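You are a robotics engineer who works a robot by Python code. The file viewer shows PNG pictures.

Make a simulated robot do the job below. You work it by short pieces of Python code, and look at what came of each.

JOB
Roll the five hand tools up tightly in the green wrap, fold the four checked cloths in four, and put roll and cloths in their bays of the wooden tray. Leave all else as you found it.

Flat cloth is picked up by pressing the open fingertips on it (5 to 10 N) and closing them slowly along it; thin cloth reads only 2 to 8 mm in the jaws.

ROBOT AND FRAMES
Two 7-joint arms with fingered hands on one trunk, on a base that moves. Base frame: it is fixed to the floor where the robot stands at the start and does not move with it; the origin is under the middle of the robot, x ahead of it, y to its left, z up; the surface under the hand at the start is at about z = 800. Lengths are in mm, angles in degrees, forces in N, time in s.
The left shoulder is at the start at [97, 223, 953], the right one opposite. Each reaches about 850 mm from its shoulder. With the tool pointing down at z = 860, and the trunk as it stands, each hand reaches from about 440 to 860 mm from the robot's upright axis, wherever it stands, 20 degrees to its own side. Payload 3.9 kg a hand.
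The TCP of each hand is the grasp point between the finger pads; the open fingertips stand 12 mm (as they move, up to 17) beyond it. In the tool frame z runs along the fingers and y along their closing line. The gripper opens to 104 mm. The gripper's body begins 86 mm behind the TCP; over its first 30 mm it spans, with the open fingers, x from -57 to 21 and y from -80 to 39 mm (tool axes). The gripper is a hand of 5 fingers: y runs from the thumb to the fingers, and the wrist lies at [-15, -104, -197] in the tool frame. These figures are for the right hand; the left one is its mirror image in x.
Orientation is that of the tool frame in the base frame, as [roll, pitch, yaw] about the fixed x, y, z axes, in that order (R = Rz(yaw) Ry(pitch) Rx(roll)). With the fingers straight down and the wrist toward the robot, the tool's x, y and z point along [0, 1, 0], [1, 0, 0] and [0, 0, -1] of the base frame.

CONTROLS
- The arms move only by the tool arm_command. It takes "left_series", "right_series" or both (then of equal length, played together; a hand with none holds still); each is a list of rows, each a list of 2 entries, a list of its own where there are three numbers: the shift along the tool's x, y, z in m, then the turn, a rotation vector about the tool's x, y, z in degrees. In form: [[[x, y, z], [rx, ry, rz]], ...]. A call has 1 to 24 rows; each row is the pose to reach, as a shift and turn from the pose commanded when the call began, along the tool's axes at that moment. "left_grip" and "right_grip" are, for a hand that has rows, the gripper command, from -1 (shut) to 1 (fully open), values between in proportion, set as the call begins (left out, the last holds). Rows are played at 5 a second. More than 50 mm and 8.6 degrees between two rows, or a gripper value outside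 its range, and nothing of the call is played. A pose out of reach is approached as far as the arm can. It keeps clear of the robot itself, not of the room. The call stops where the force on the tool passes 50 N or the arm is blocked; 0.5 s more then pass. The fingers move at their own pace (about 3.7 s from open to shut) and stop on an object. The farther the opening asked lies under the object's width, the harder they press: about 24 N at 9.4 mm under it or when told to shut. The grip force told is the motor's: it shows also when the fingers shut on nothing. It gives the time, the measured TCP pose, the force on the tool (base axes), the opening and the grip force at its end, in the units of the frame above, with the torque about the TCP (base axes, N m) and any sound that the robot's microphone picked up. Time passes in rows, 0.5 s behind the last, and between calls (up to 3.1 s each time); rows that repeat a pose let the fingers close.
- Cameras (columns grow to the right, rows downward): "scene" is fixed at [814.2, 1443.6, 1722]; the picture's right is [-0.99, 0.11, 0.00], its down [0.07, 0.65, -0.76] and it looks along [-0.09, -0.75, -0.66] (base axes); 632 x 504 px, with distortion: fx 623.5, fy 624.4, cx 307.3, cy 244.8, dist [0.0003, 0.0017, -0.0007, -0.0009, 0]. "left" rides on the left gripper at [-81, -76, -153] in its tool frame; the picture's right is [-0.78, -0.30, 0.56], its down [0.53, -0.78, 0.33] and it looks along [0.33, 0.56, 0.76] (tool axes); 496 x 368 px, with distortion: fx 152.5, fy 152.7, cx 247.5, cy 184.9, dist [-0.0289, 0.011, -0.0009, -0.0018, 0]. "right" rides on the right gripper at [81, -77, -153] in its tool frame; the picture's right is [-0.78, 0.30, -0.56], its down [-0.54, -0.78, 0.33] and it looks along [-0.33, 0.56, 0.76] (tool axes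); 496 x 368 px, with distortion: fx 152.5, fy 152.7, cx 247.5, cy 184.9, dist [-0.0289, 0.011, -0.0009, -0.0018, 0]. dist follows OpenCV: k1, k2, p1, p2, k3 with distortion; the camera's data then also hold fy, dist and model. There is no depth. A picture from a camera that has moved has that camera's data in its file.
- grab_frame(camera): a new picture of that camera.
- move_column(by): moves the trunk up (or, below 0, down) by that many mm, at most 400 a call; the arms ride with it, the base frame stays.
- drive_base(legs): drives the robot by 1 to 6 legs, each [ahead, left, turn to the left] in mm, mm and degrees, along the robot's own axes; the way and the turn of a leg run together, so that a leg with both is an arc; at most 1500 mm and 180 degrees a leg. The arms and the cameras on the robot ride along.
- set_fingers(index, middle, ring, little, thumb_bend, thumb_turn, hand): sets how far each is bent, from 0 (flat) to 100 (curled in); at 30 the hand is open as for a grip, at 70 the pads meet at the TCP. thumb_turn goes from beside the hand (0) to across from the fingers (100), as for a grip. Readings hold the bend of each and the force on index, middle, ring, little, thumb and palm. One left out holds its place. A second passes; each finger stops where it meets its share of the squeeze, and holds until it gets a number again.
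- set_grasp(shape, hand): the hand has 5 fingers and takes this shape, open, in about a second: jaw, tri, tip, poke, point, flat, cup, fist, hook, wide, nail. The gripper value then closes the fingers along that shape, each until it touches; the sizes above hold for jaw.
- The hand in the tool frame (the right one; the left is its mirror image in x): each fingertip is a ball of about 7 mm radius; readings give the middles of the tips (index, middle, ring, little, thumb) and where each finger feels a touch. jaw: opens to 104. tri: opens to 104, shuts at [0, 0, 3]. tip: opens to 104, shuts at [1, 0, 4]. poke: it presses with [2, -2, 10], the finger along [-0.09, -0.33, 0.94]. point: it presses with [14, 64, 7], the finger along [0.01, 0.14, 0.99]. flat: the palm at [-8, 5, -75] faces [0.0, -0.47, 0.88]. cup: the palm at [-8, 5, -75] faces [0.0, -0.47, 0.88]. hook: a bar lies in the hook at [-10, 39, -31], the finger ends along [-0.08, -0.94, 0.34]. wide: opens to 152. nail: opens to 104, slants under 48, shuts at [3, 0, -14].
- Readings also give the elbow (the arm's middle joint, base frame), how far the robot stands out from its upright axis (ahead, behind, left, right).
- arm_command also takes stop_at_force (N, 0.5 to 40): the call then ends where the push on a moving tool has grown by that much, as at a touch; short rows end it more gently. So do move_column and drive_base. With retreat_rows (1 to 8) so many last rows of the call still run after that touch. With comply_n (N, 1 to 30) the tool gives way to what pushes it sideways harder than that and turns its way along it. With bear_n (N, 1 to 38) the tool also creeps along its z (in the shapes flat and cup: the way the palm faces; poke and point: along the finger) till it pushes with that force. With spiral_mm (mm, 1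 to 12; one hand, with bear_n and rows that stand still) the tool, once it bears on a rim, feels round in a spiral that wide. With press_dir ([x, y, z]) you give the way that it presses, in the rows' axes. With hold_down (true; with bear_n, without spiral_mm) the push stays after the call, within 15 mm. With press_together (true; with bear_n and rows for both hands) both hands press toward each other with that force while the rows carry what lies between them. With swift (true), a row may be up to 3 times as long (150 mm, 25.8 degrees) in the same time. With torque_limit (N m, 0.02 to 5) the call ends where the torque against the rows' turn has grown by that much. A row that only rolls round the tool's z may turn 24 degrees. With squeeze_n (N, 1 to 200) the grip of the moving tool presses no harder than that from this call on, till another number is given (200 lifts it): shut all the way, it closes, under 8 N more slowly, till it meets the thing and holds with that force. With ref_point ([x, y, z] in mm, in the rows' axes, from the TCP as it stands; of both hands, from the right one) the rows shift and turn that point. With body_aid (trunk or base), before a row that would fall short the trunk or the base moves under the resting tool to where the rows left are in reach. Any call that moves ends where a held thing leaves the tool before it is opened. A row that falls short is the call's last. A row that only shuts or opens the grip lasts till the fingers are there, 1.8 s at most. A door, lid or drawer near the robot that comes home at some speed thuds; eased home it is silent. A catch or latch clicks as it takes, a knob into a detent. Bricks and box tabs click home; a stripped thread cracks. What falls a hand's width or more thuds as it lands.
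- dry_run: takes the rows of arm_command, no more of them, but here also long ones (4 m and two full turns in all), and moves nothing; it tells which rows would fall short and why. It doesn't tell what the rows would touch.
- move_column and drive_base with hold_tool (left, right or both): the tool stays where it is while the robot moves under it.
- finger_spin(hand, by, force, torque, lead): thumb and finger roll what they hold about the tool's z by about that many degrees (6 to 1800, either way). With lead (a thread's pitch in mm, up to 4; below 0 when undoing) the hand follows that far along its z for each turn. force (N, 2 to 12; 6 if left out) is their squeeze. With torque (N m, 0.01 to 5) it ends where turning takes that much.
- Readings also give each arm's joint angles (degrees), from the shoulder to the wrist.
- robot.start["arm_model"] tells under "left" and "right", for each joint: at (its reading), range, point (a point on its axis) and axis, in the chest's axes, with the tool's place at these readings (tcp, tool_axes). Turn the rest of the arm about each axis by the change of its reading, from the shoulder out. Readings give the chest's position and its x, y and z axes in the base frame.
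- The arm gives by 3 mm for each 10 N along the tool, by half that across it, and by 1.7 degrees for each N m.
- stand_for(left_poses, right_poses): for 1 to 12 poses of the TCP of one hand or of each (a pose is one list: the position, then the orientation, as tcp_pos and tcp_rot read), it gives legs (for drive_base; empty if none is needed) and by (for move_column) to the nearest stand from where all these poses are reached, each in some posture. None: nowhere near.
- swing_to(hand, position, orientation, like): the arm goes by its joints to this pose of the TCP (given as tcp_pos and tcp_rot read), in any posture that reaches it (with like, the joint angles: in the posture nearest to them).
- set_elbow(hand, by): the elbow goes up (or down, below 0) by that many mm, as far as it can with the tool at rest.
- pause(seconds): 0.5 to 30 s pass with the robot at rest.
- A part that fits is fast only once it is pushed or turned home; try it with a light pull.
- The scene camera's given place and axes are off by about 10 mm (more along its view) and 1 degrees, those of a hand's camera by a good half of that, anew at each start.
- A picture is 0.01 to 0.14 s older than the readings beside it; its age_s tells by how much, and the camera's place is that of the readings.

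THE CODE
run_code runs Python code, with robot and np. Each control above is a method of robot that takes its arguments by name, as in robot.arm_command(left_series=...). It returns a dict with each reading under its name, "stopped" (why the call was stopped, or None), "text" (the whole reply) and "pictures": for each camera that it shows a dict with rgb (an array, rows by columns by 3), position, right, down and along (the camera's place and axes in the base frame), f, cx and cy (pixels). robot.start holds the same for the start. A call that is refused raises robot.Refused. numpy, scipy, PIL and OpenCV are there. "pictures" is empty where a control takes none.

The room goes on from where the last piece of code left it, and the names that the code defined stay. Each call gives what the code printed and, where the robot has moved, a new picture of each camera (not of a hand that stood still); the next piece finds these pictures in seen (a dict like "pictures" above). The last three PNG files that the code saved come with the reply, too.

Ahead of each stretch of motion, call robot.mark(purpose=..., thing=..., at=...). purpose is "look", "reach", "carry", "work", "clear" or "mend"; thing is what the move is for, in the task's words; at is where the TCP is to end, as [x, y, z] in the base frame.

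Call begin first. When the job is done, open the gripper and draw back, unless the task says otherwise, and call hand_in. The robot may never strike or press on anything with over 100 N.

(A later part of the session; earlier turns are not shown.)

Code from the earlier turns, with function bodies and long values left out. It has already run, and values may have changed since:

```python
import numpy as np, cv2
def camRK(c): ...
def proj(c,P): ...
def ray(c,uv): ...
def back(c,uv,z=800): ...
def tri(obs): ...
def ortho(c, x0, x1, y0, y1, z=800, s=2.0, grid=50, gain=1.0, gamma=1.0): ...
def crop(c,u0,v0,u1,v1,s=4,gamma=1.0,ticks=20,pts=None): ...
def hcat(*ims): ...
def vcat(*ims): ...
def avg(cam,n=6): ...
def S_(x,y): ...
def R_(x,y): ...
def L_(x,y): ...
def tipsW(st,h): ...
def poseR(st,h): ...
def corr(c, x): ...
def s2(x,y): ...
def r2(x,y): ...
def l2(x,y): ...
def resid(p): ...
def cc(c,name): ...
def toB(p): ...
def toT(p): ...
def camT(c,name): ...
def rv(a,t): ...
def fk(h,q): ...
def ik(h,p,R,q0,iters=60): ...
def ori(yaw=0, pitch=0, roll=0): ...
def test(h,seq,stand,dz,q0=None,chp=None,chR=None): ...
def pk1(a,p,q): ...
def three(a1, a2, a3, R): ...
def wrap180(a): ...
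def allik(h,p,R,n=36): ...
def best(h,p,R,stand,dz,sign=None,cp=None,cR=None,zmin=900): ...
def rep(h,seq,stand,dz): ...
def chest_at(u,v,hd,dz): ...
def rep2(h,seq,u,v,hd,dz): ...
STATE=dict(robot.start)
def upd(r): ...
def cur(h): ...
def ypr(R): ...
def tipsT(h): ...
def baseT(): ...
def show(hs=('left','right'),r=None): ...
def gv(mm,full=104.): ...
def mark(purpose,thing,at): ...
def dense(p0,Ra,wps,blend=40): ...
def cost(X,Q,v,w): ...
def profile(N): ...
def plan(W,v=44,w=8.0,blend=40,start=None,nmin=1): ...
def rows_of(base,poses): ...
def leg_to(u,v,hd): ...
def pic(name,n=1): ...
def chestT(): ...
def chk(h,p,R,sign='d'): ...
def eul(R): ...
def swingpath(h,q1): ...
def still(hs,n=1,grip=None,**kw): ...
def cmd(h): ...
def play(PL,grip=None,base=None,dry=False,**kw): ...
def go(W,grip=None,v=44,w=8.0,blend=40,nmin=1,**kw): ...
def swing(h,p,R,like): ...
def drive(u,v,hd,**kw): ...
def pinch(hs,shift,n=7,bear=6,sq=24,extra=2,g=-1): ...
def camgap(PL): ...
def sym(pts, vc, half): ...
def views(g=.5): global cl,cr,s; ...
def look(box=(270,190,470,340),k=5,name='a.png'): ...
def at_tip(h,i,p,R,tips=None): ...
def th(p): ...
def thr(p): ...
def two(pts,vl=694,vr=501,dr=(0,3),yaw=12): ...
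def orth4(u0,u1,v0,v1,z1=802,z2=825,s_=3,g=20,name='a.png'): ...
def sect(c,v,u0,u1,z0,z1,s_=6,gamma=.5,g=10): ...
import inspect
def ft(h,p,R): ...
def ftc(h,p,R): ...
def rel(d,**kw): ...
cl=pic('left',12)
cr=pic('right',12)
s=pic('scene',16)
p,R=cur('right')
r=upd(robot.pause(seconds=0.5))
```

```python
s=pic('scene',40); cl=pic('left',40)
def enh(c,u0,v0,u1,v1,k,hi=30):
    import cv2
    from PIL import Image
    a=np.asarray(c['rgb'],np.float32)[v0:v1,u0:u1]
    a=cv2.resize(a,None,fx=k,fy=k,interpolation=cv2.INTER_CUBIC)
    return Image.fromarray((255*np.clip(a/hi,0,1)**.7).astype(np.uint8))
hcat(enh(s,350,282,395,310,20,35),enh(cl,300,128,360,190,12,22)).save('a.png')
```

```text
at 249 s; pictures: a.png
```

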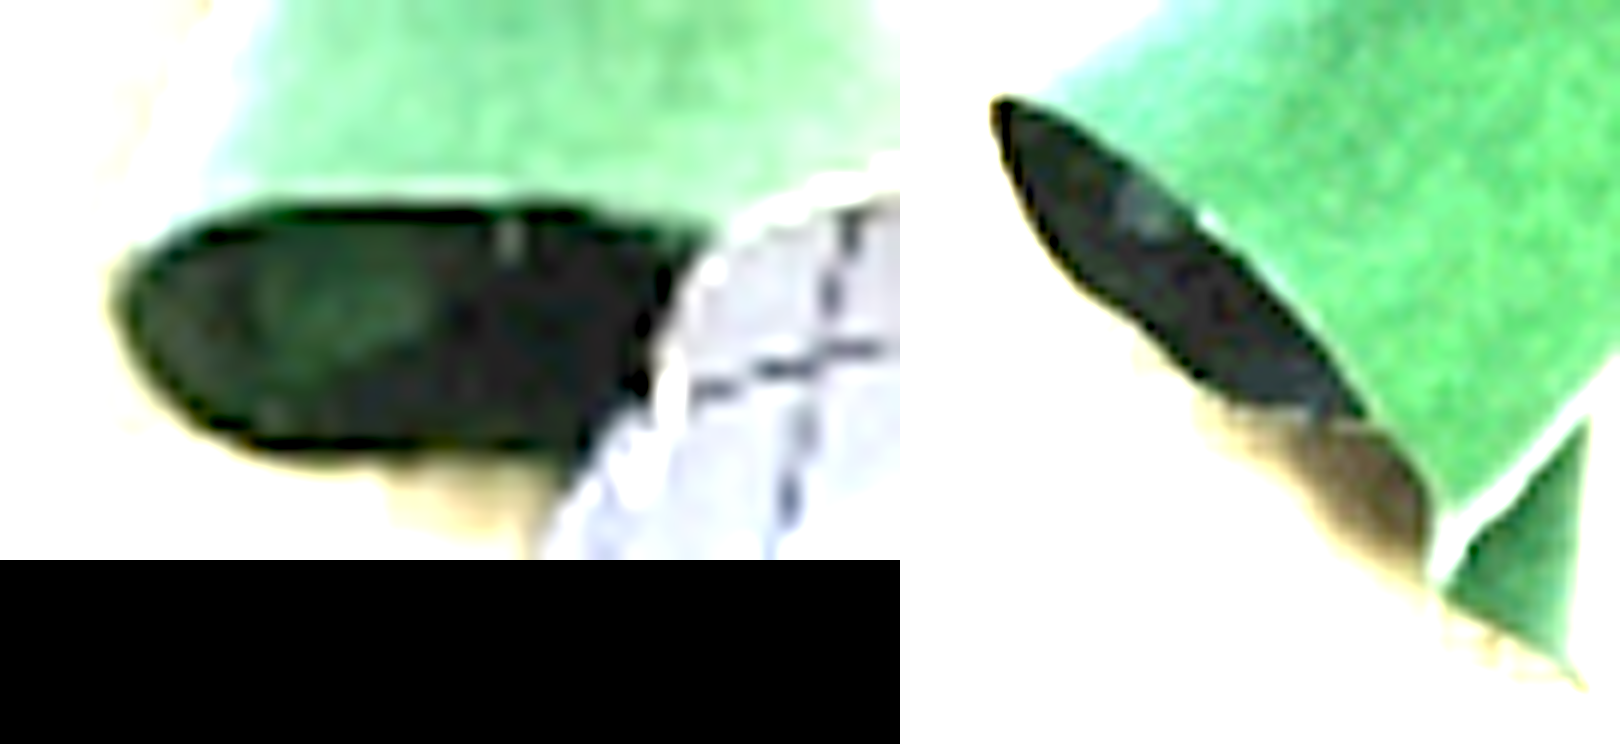

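```python
mark('mend','green wrap',(402,622,880))
p,R=cmd('right')
still(['right'],6,grip={'right':-1},squeeze_n=24)
r=go({'right':[(p+[2,0,30],R)]},v=6)
r=upd(robot.pause(seconds=0.5)); show(['right'],r); print(STATE['right_torque'])
views()
vcat(hcat(crop(cr,100,100,400,368,s=3,gamma=.5,ticks=0),crop(cl,246,0,496,250,s=3.4,gamma=.45,ticks=0)),hcat(crop(s,320,190,470,320,s=6,gamma=.5,ticks=0))).save('a.png')
```

```text
right T [399.7 622.2 851.8] ypr [11.6  0.   7. ] F [ 0.  -0.4 -0.5] gap 5.6 gf 23.7 ff [0.0, 0.0, 0.2, 0.1, 0.0, 0.0] q [ 104.   20. -112.  107.   52.  -58.   95.]
right T [401.3 622.2 881.7] ypr [11.6  0.   7. ] F [-0.1 -0.  -1.7] gap 4.2 gf 24.3 ff [0.0, 0.1, 0.0, 0.1, 0.0, 0.0] q [ 107.   21. -110.  108.   56.  -59.   92.]
right T [401.2 622.  881.8] ypr [11.6  0.   7. ] F [ 0.  0. -2.] gap 4.2 gf 23.7 ff [0.0, 0.0, 0.0, 0.0, 0.1, 0.0] q [ 107.   21. -110.  108.   56.  -59.   92.]
[0.02, -0.01, -0.01]
at 254 s; pictures: scene, right, a.png
```

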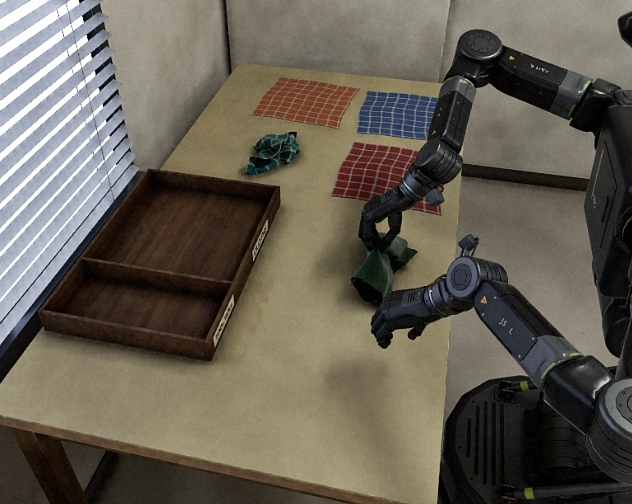

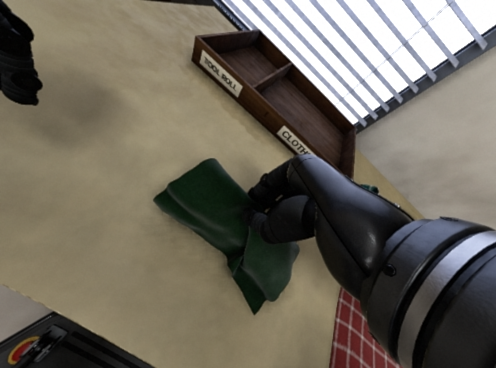

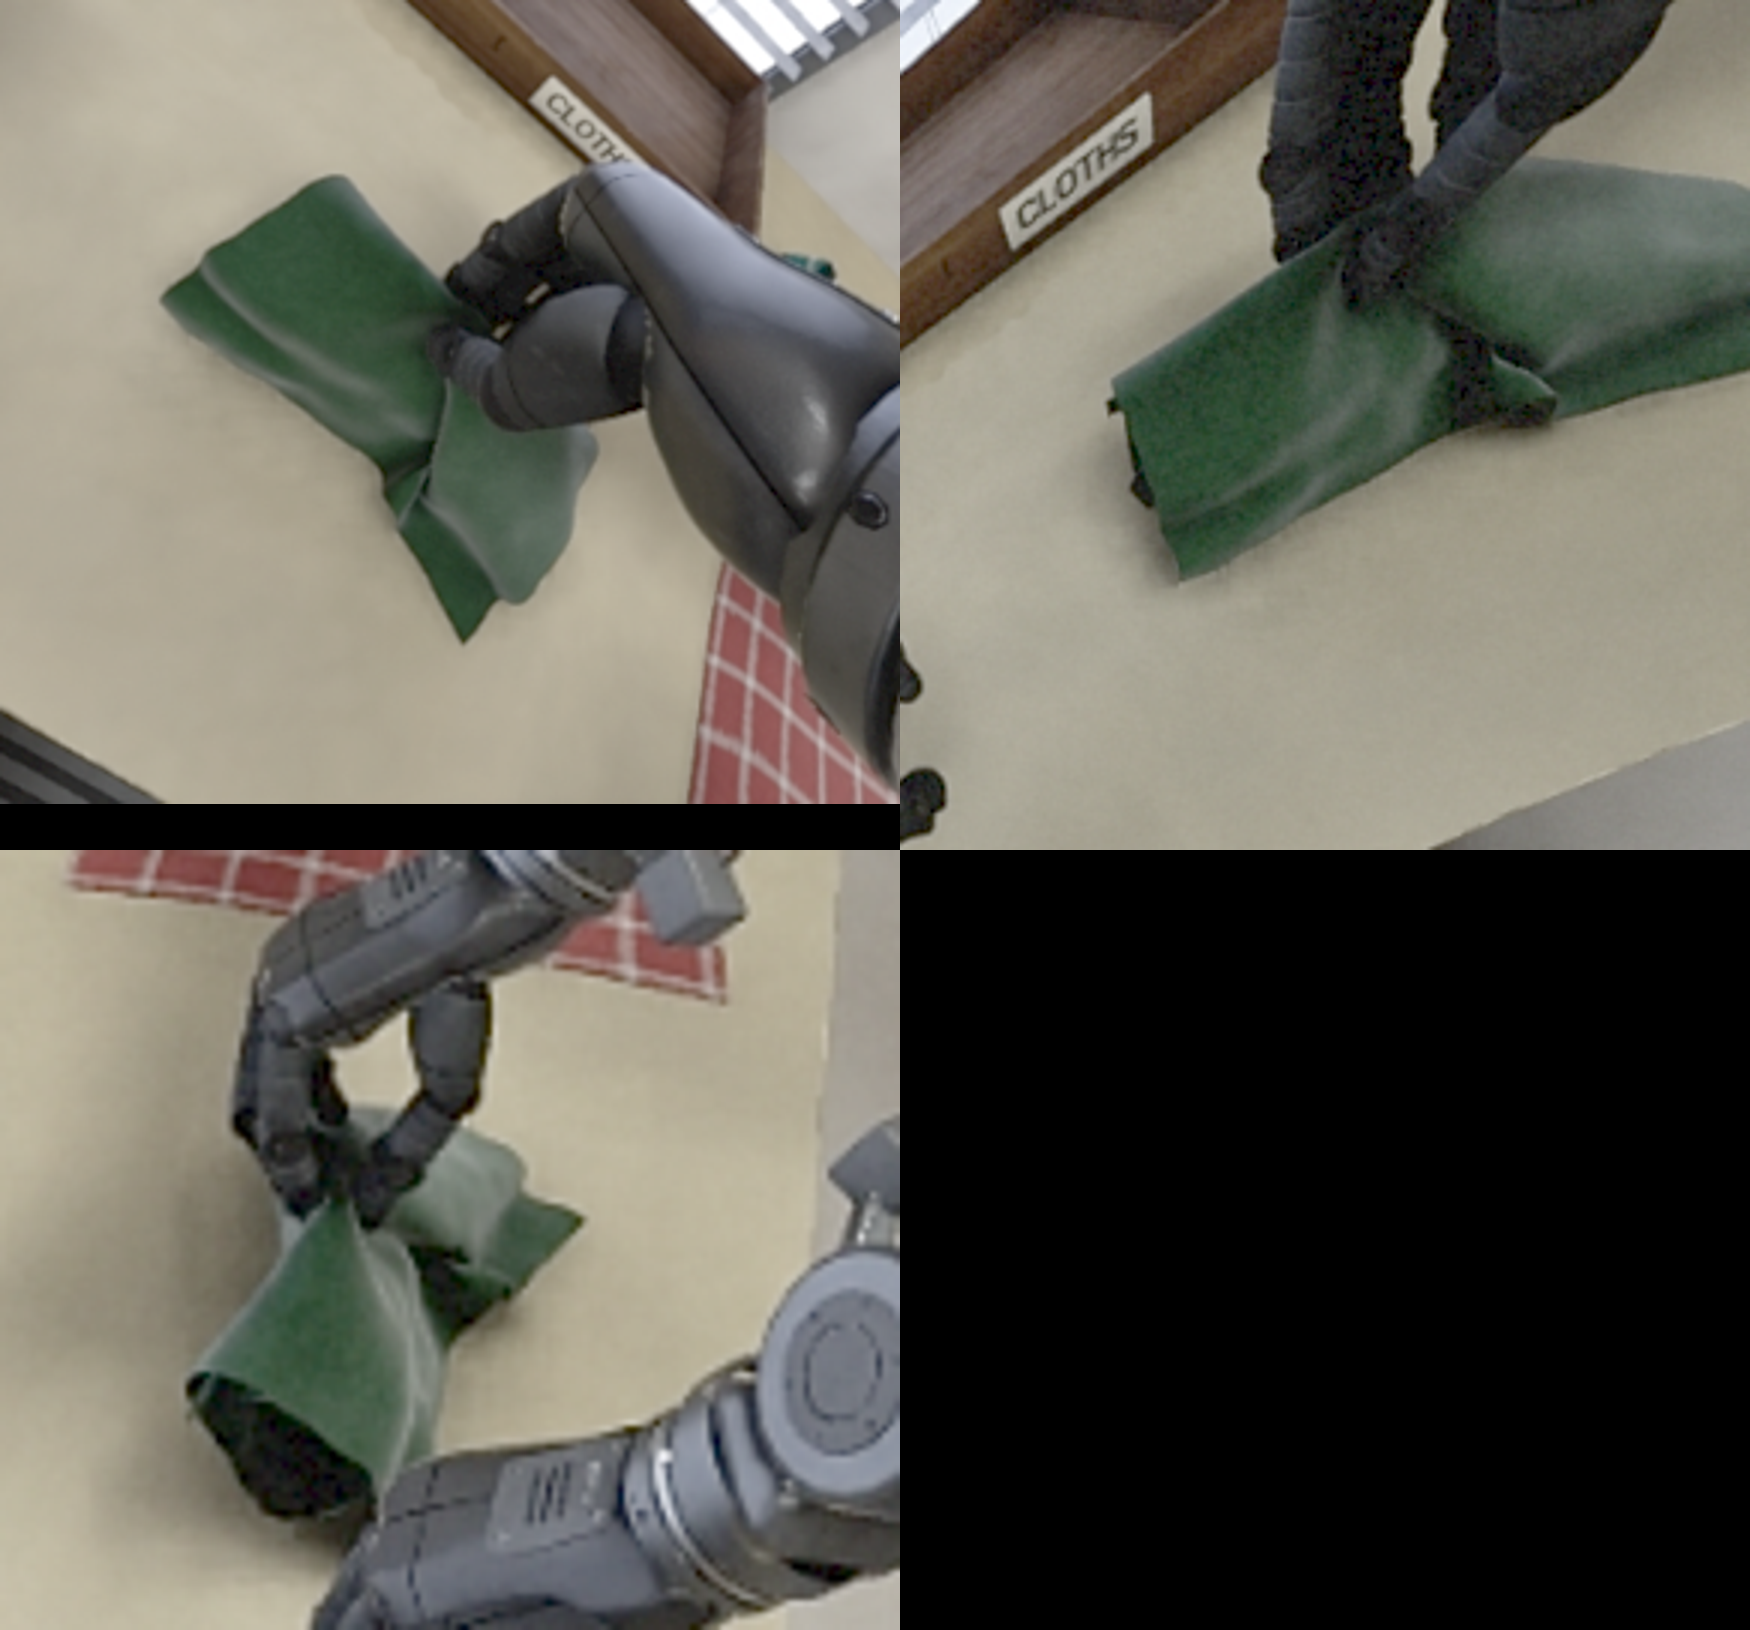

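```python
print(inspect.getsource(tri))
s=pic('scene',12)
vcat(hcat(crop(s,340,225,430,315,s=9,gamma=.45,ticks=10),crop(cr,140,140,320,325,s=4.4,gamma=.45,ticks=10)),crop(cl,296,30,496,180,s=6,gamma=.4,ticks=10)).save('a.png')
```

```text
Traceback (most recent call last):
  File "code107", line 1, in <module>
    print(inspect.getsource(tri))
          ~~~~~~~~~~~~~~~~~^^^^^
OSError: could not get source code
at 254 s; pictures: none, as the robot has not moved
```

```python
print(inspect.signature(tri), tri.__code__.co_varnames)
s=pic('scene',12)
vcat(hcat(crop(s,340,225,430,315,s=9,gamma=.45,ticks=10),crop(cr,140,140,320,325,s=4.4,gamma=.45,ticks=10)),crop(cl,296,30,496,180,s=6,gamma=.4,ticks=10)).save('a.png')
def tri2(*obs):
    A=np.zeros((3,3)); b=np.zeros(3); L=[]
    for c,x,y in obs:
        o=np.array(c['position'],float); q=np.asarray(back(c,x,y,700.)).ravel(); d=q-o; d/=np.linalg.norm(d)
        M=np.eye(3)-np.outer(d,d); A+=M; b+=M@o; L.append((M,o))
    p=np.linalg.solve(A,b); return p.round(1),[round(float(np.linalg.norm(M@(p-o))),1) for M,o in L]
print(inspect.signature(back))
```

```text
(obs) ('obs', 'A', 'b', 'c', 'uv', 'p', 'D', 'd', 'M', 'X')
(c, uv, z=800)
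at 254 s; pictures: a.png
```

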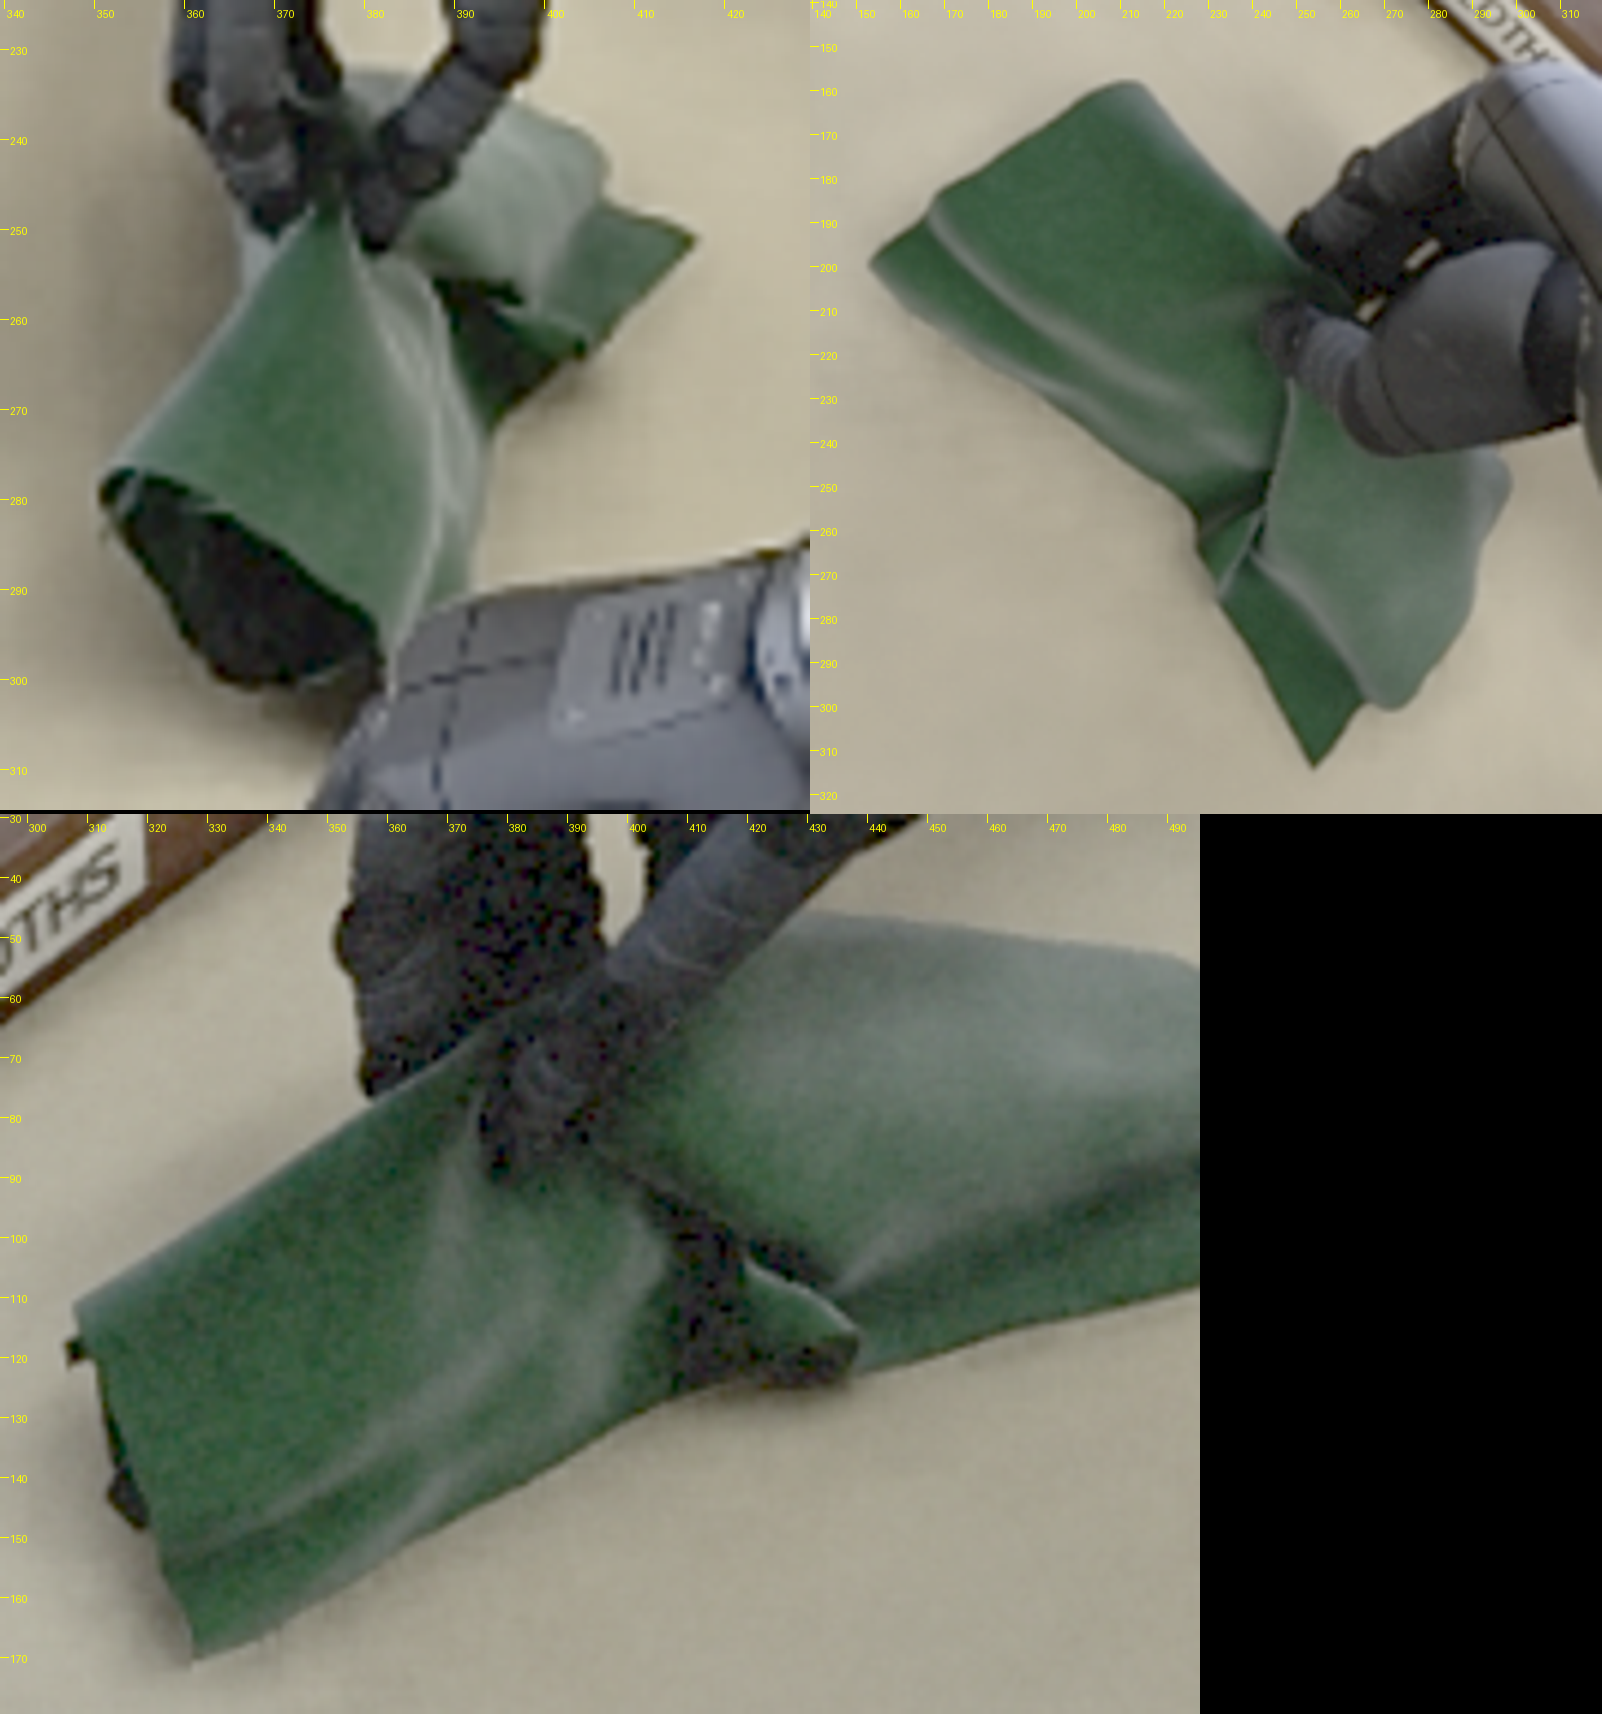

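```python
def tri2(*obs):
    A=np.zeros((3,3)); b=np.zeros(3); L=[]
    for c,x,y in obs:
        o=np.array(c['position'],float); q=np.asarray(back(c,(x,y),700.)).ravel(); d=q-o; d/=np.linalg.norm(d)
        M=np.eye(3)-np.outer(d,d); A+=M; b+=M@o; L.append((M,o))
    p=np.linalg.solve(A,b); return p.round(1),[round(float(np.linalg.norm(M@(p-o))),1) for M,o in L]
print('skirt R corner',tri2((s,417,251),(cr,254,314)))
print('skirt L corner',tri2((cl,327.5,170.5),(cr,152.5,199.5)))
print('buckle',tri2((cl,438.5,119),(cr,232,276),(s,405,263)))
print('left front top',tri2((cl,307.5,111),(cr,211,158),(s,351,278)))
print('left bottom',tri2((cl,314,143),(s,368,301)), back(s,(368,301),802))
print('right rear',tri2((cr,272,301),(s,406.5,246)))
orth4(280,500,430,770,z1=803,z2=840,s_=2.7,name='b.png')
```

```text
skirt R corner (array([322.2, 519. , 804.3]), [0.5, 0.5])
skirt L corner (array([360.6, 726.6, 818.9]), [0.7, 0.7])
buckle (array([344.1, 579.2, 815.6]), [0.2, 0.2, 0.3])
left front top (array([443.8, 703.6, 863. ]), [2.4, 2.6, 1.9])
left bottom (array([408. , 718.1, 824.8]), [4.7, 4.7]) [[407.  700.9 802. ]]
right rear (array([349.4, 489.7, 791.2]), [2.2, 2.2])
at 254 s; pictures: b.png
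```

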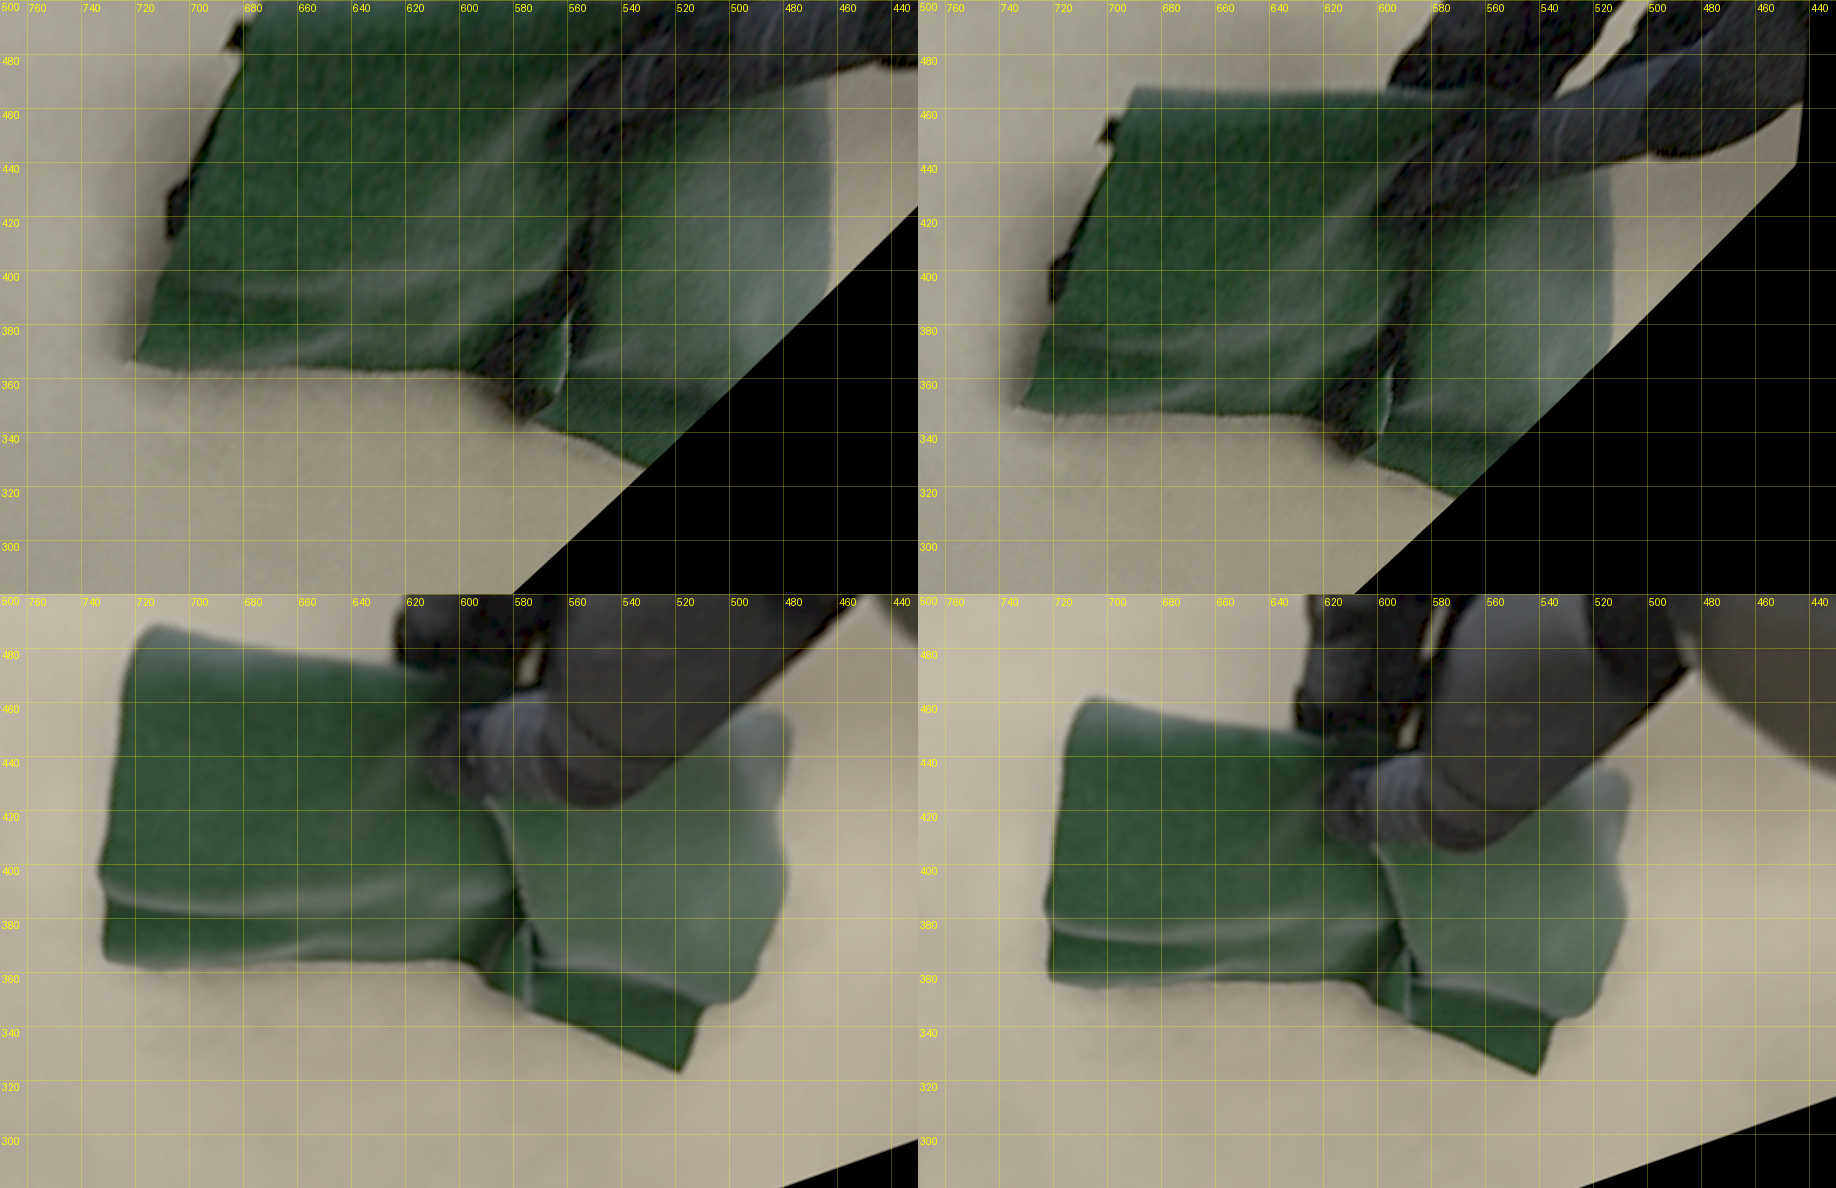

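```python
mark('mend','green wrap',(462,615,848))
R2=ori(21,0,7)
r=go({'right':[((425,620,882),ori(18,0,7)),((452,616,866),R2),((465,615,850),R2)]},v=10,w=4,blend=20)
mark('clear','green wrap',(440,600,905))
p,_=cmd('right')
r=play({'right':[(p,R2)]*3+[(p+[0,0,4],R2),(p+[-2,0,16],R2),(p+[-6,-4,34],R2),(p+[-14,-12,50],R2)]},grip={'right':gv(24)},squeeze_n=200)
views()
vcat(hcat(crop(cr,100,100,400,368,s=3,gamma=.5,ticks=0),crop(cl,246,0,496,250,s=3.4,gamma=.45,ticks=0)),hcat(crop(s,300,200,450,330,s=6,gamma=.5,ticks=0))).save('a.png')
orth4(330,530,430,770,z1=803,z2=830,s_=2.7,name='b.png')
```

```text
right T [464.9 614.7 847.2] ypr [20.7  0.   7. ] F [-0.3  0.2 -0.1] gap 2.1 gf 10.8 ff [0.1, 0.1, 0.0, 0.1, 0.0, 0.0] q [ 102.   20. -112.   92.   62.  -44.   70.]
right T [449.8 603.2 898.2] ypr [20.7 -0.1  7. ] F [-0.2  0.  -0.5] gap 24.8 gf 0.0 ff [0.0, 0.0, 0.0, 0.1, 0.1, 0.1] q [ 108.   24. -110.   98.   68.  -48.   69.]
at 258 s; pictures: scene, right, a.png, b.png
```

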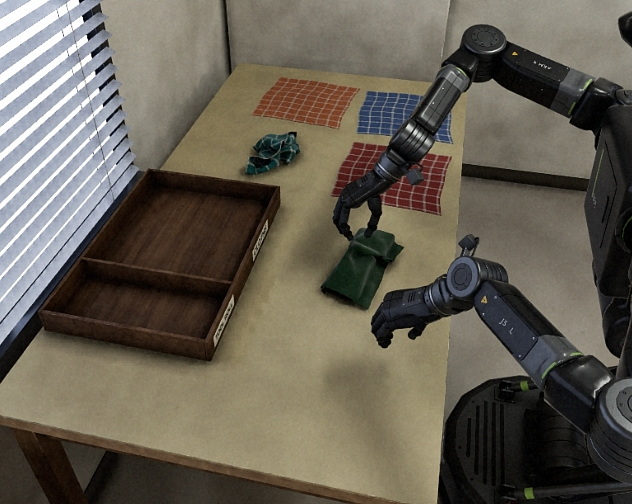

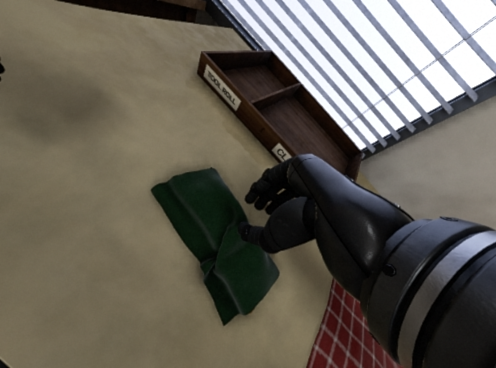

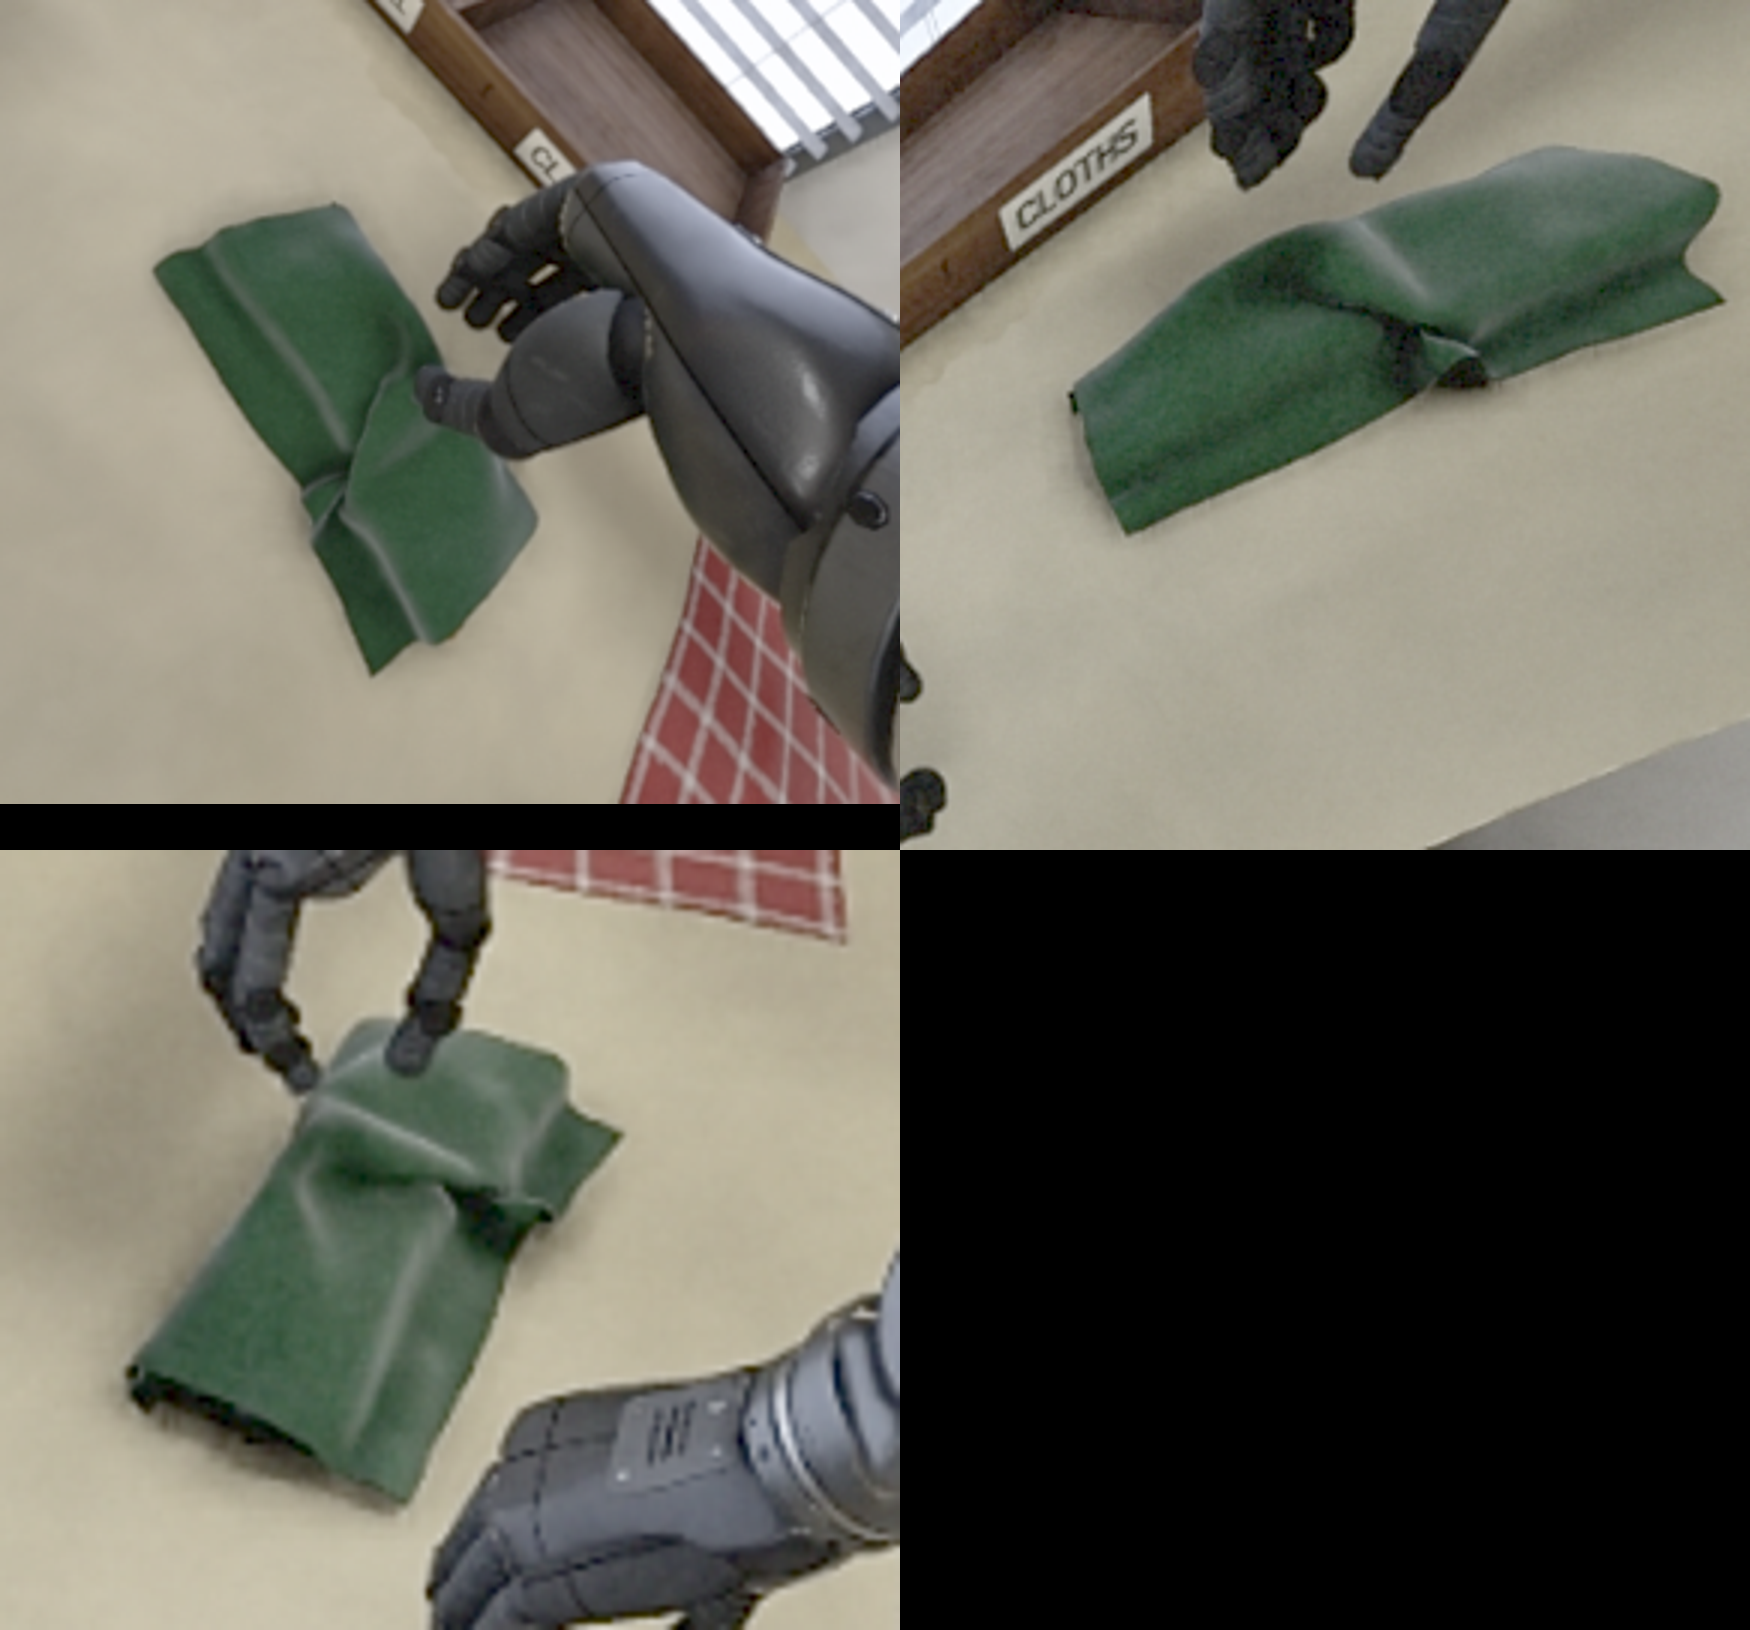

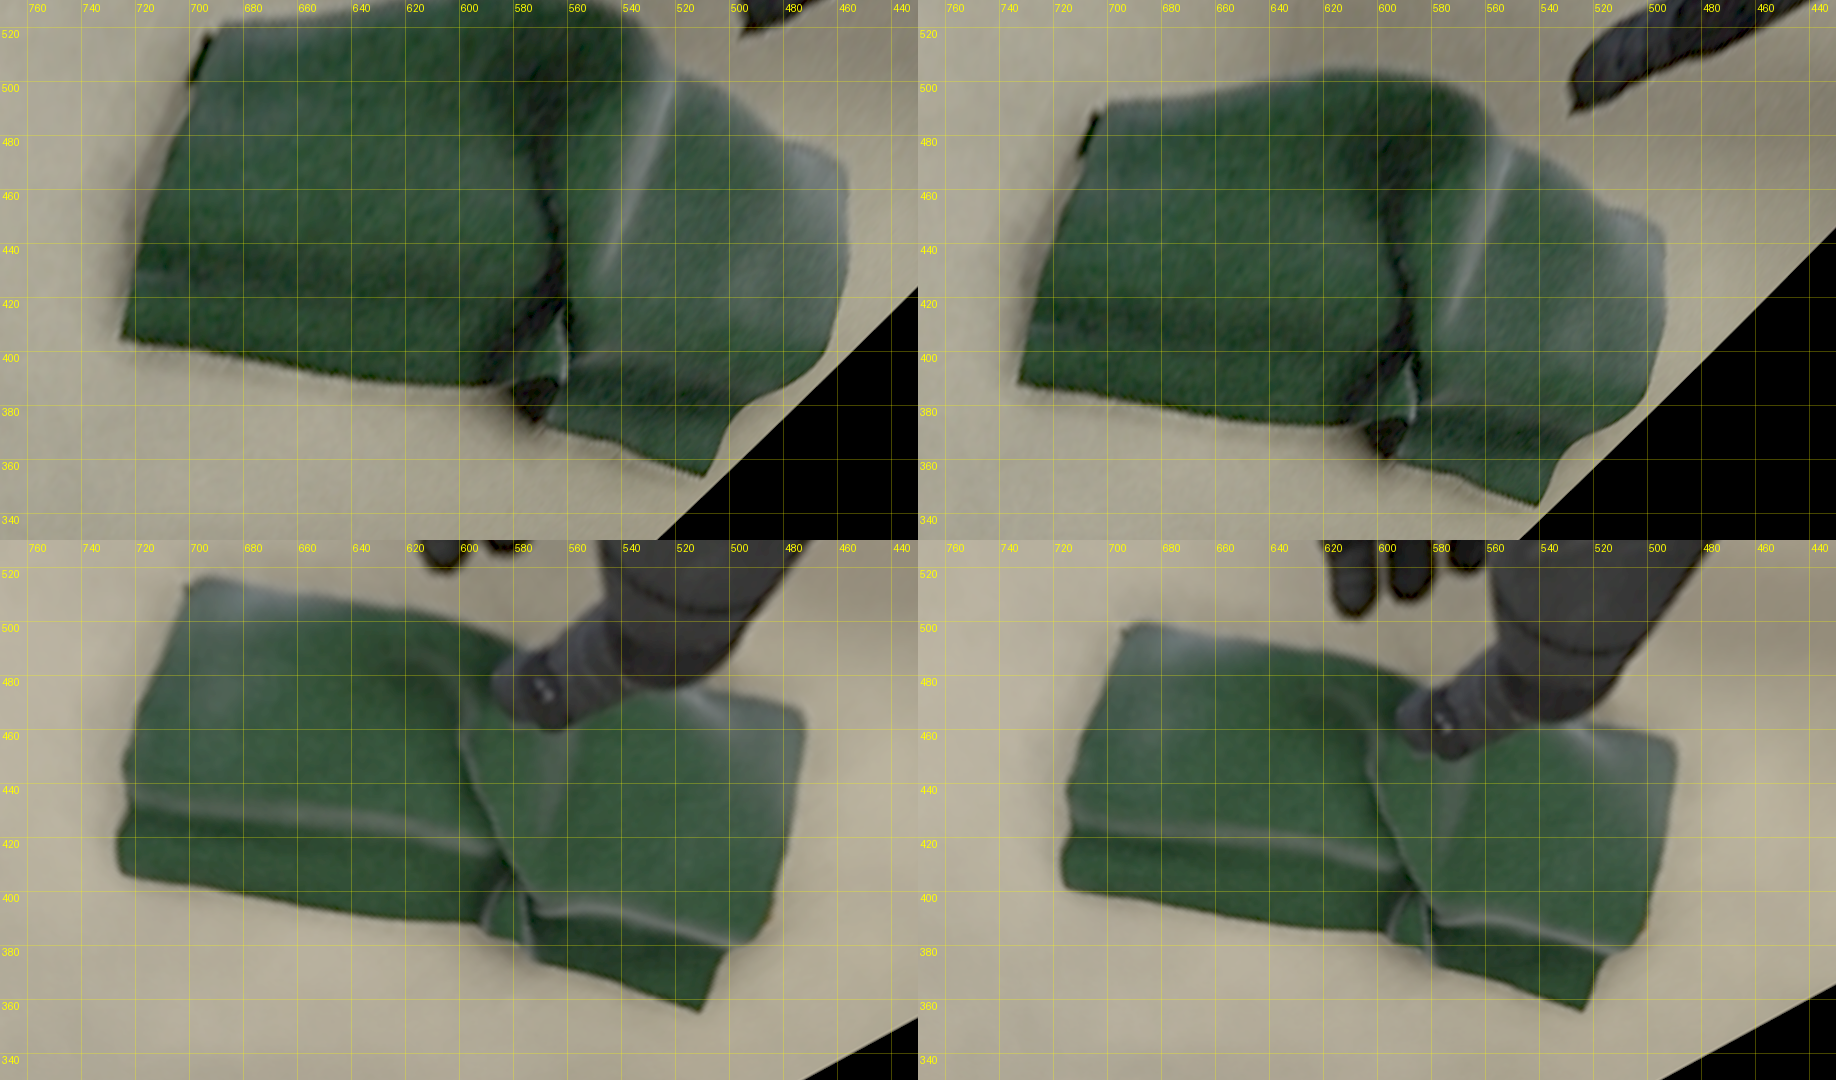

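```python
RL=ori(-10,-2,-10); RR=ori(-14,-2,10)
W={'left':[((360,760,885),None),ftc('left',(404,694,850),RL),ftc('left',(409,692,832),RL),ftc('left',(409,692,813),RL)],
   'right':[((400,565,892),None),ftc('right',(368,540,856),RR),ftc('right',(372,538,832),RR),ftc('right',(372,538,813),RR)]}
PL=plan(W,v=20,w=7,start={h:cmd(h) for h in W},blend=20)
print(len(PL['right']),camgap(PL), PL['left'][-1][0],PL['right'][-1][0])
```

```text
12 25.64323505890881 [388.5 685.6 821.7] [355.9 552.2 821.7]
at 258 s; pictures: none, as the robot has not moved
```

```python
RL=ori(-12,-2,-18); RR=ori(-12,-2,18)
W={'left':[((360,770,885),None),ftc('left',(404,697,850),RL),ftc('left',(409,695,832),RL),ftc('left',(409,695,813),RL)],
   'right':[((400,555,892),ori(0,-2,16)),ftc('right',(367,537,856),RR),ftc('right',(371,535,832),RR),ftc('right',(371,535,813),RR)]}
PL=plan(W,v=20,w=7,start={h:cmd(h) for h in W},blend=20)
print(len(PL['right']),camgap(PL), PL['left'][-1][0],PL['right'][-1][0])
assert camgap(PL)>62
mark('reach','green wrap',(372,620,818))
r=play(PL)
print(tipsT('left')[:3]);print(tipsT('right')[:3])
views()
vcat(hcat(crop(cr,60,60,330,260,s=3.4,gamma=.5,ticks=0),crop(cl,166,60,436,260,s=3.4,gamma=.45,ticks=0)),crop(s,300,200,450,330,s=6,gamma=.5,ticks=0)).save('a.png')
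```

```text
12 87.02646429373715 [388.4 690.2 823.1] [354.2 547.8 823.1]
left T [388.9 690.6 823.1] ypr [-12.   -1.8 -18.2] F [-0.1 -0.1  0.1] gap 23.4 gf 0.0 ff [0.0, 0.0, 0.0, 0.0, 0.0, 0.0] q [ 79.  49. -92. 117.  44. -50.  76.]
right T [353.4 547.6 820.4] ypr [-11.9  -2.   18.2] F [-0.2  0.  -0.5] gap 24.8 gf 0.0 ff [0.1, 0.0, 0.0, 0.0, 0.0, 0.1] q [  95.   34. -114.  126.   30.  -73.  127.]
[[406.  680.2 822. ]
 [410.3 695.8 816.4]
 [414.4 711.3 815.1]]
[[373.6 550.1 819.6]
 [370.6 533.8 813.9]
 [366.8 518.9 812.5]]
at 262 s; pictures: scene, right, left, a.png
```

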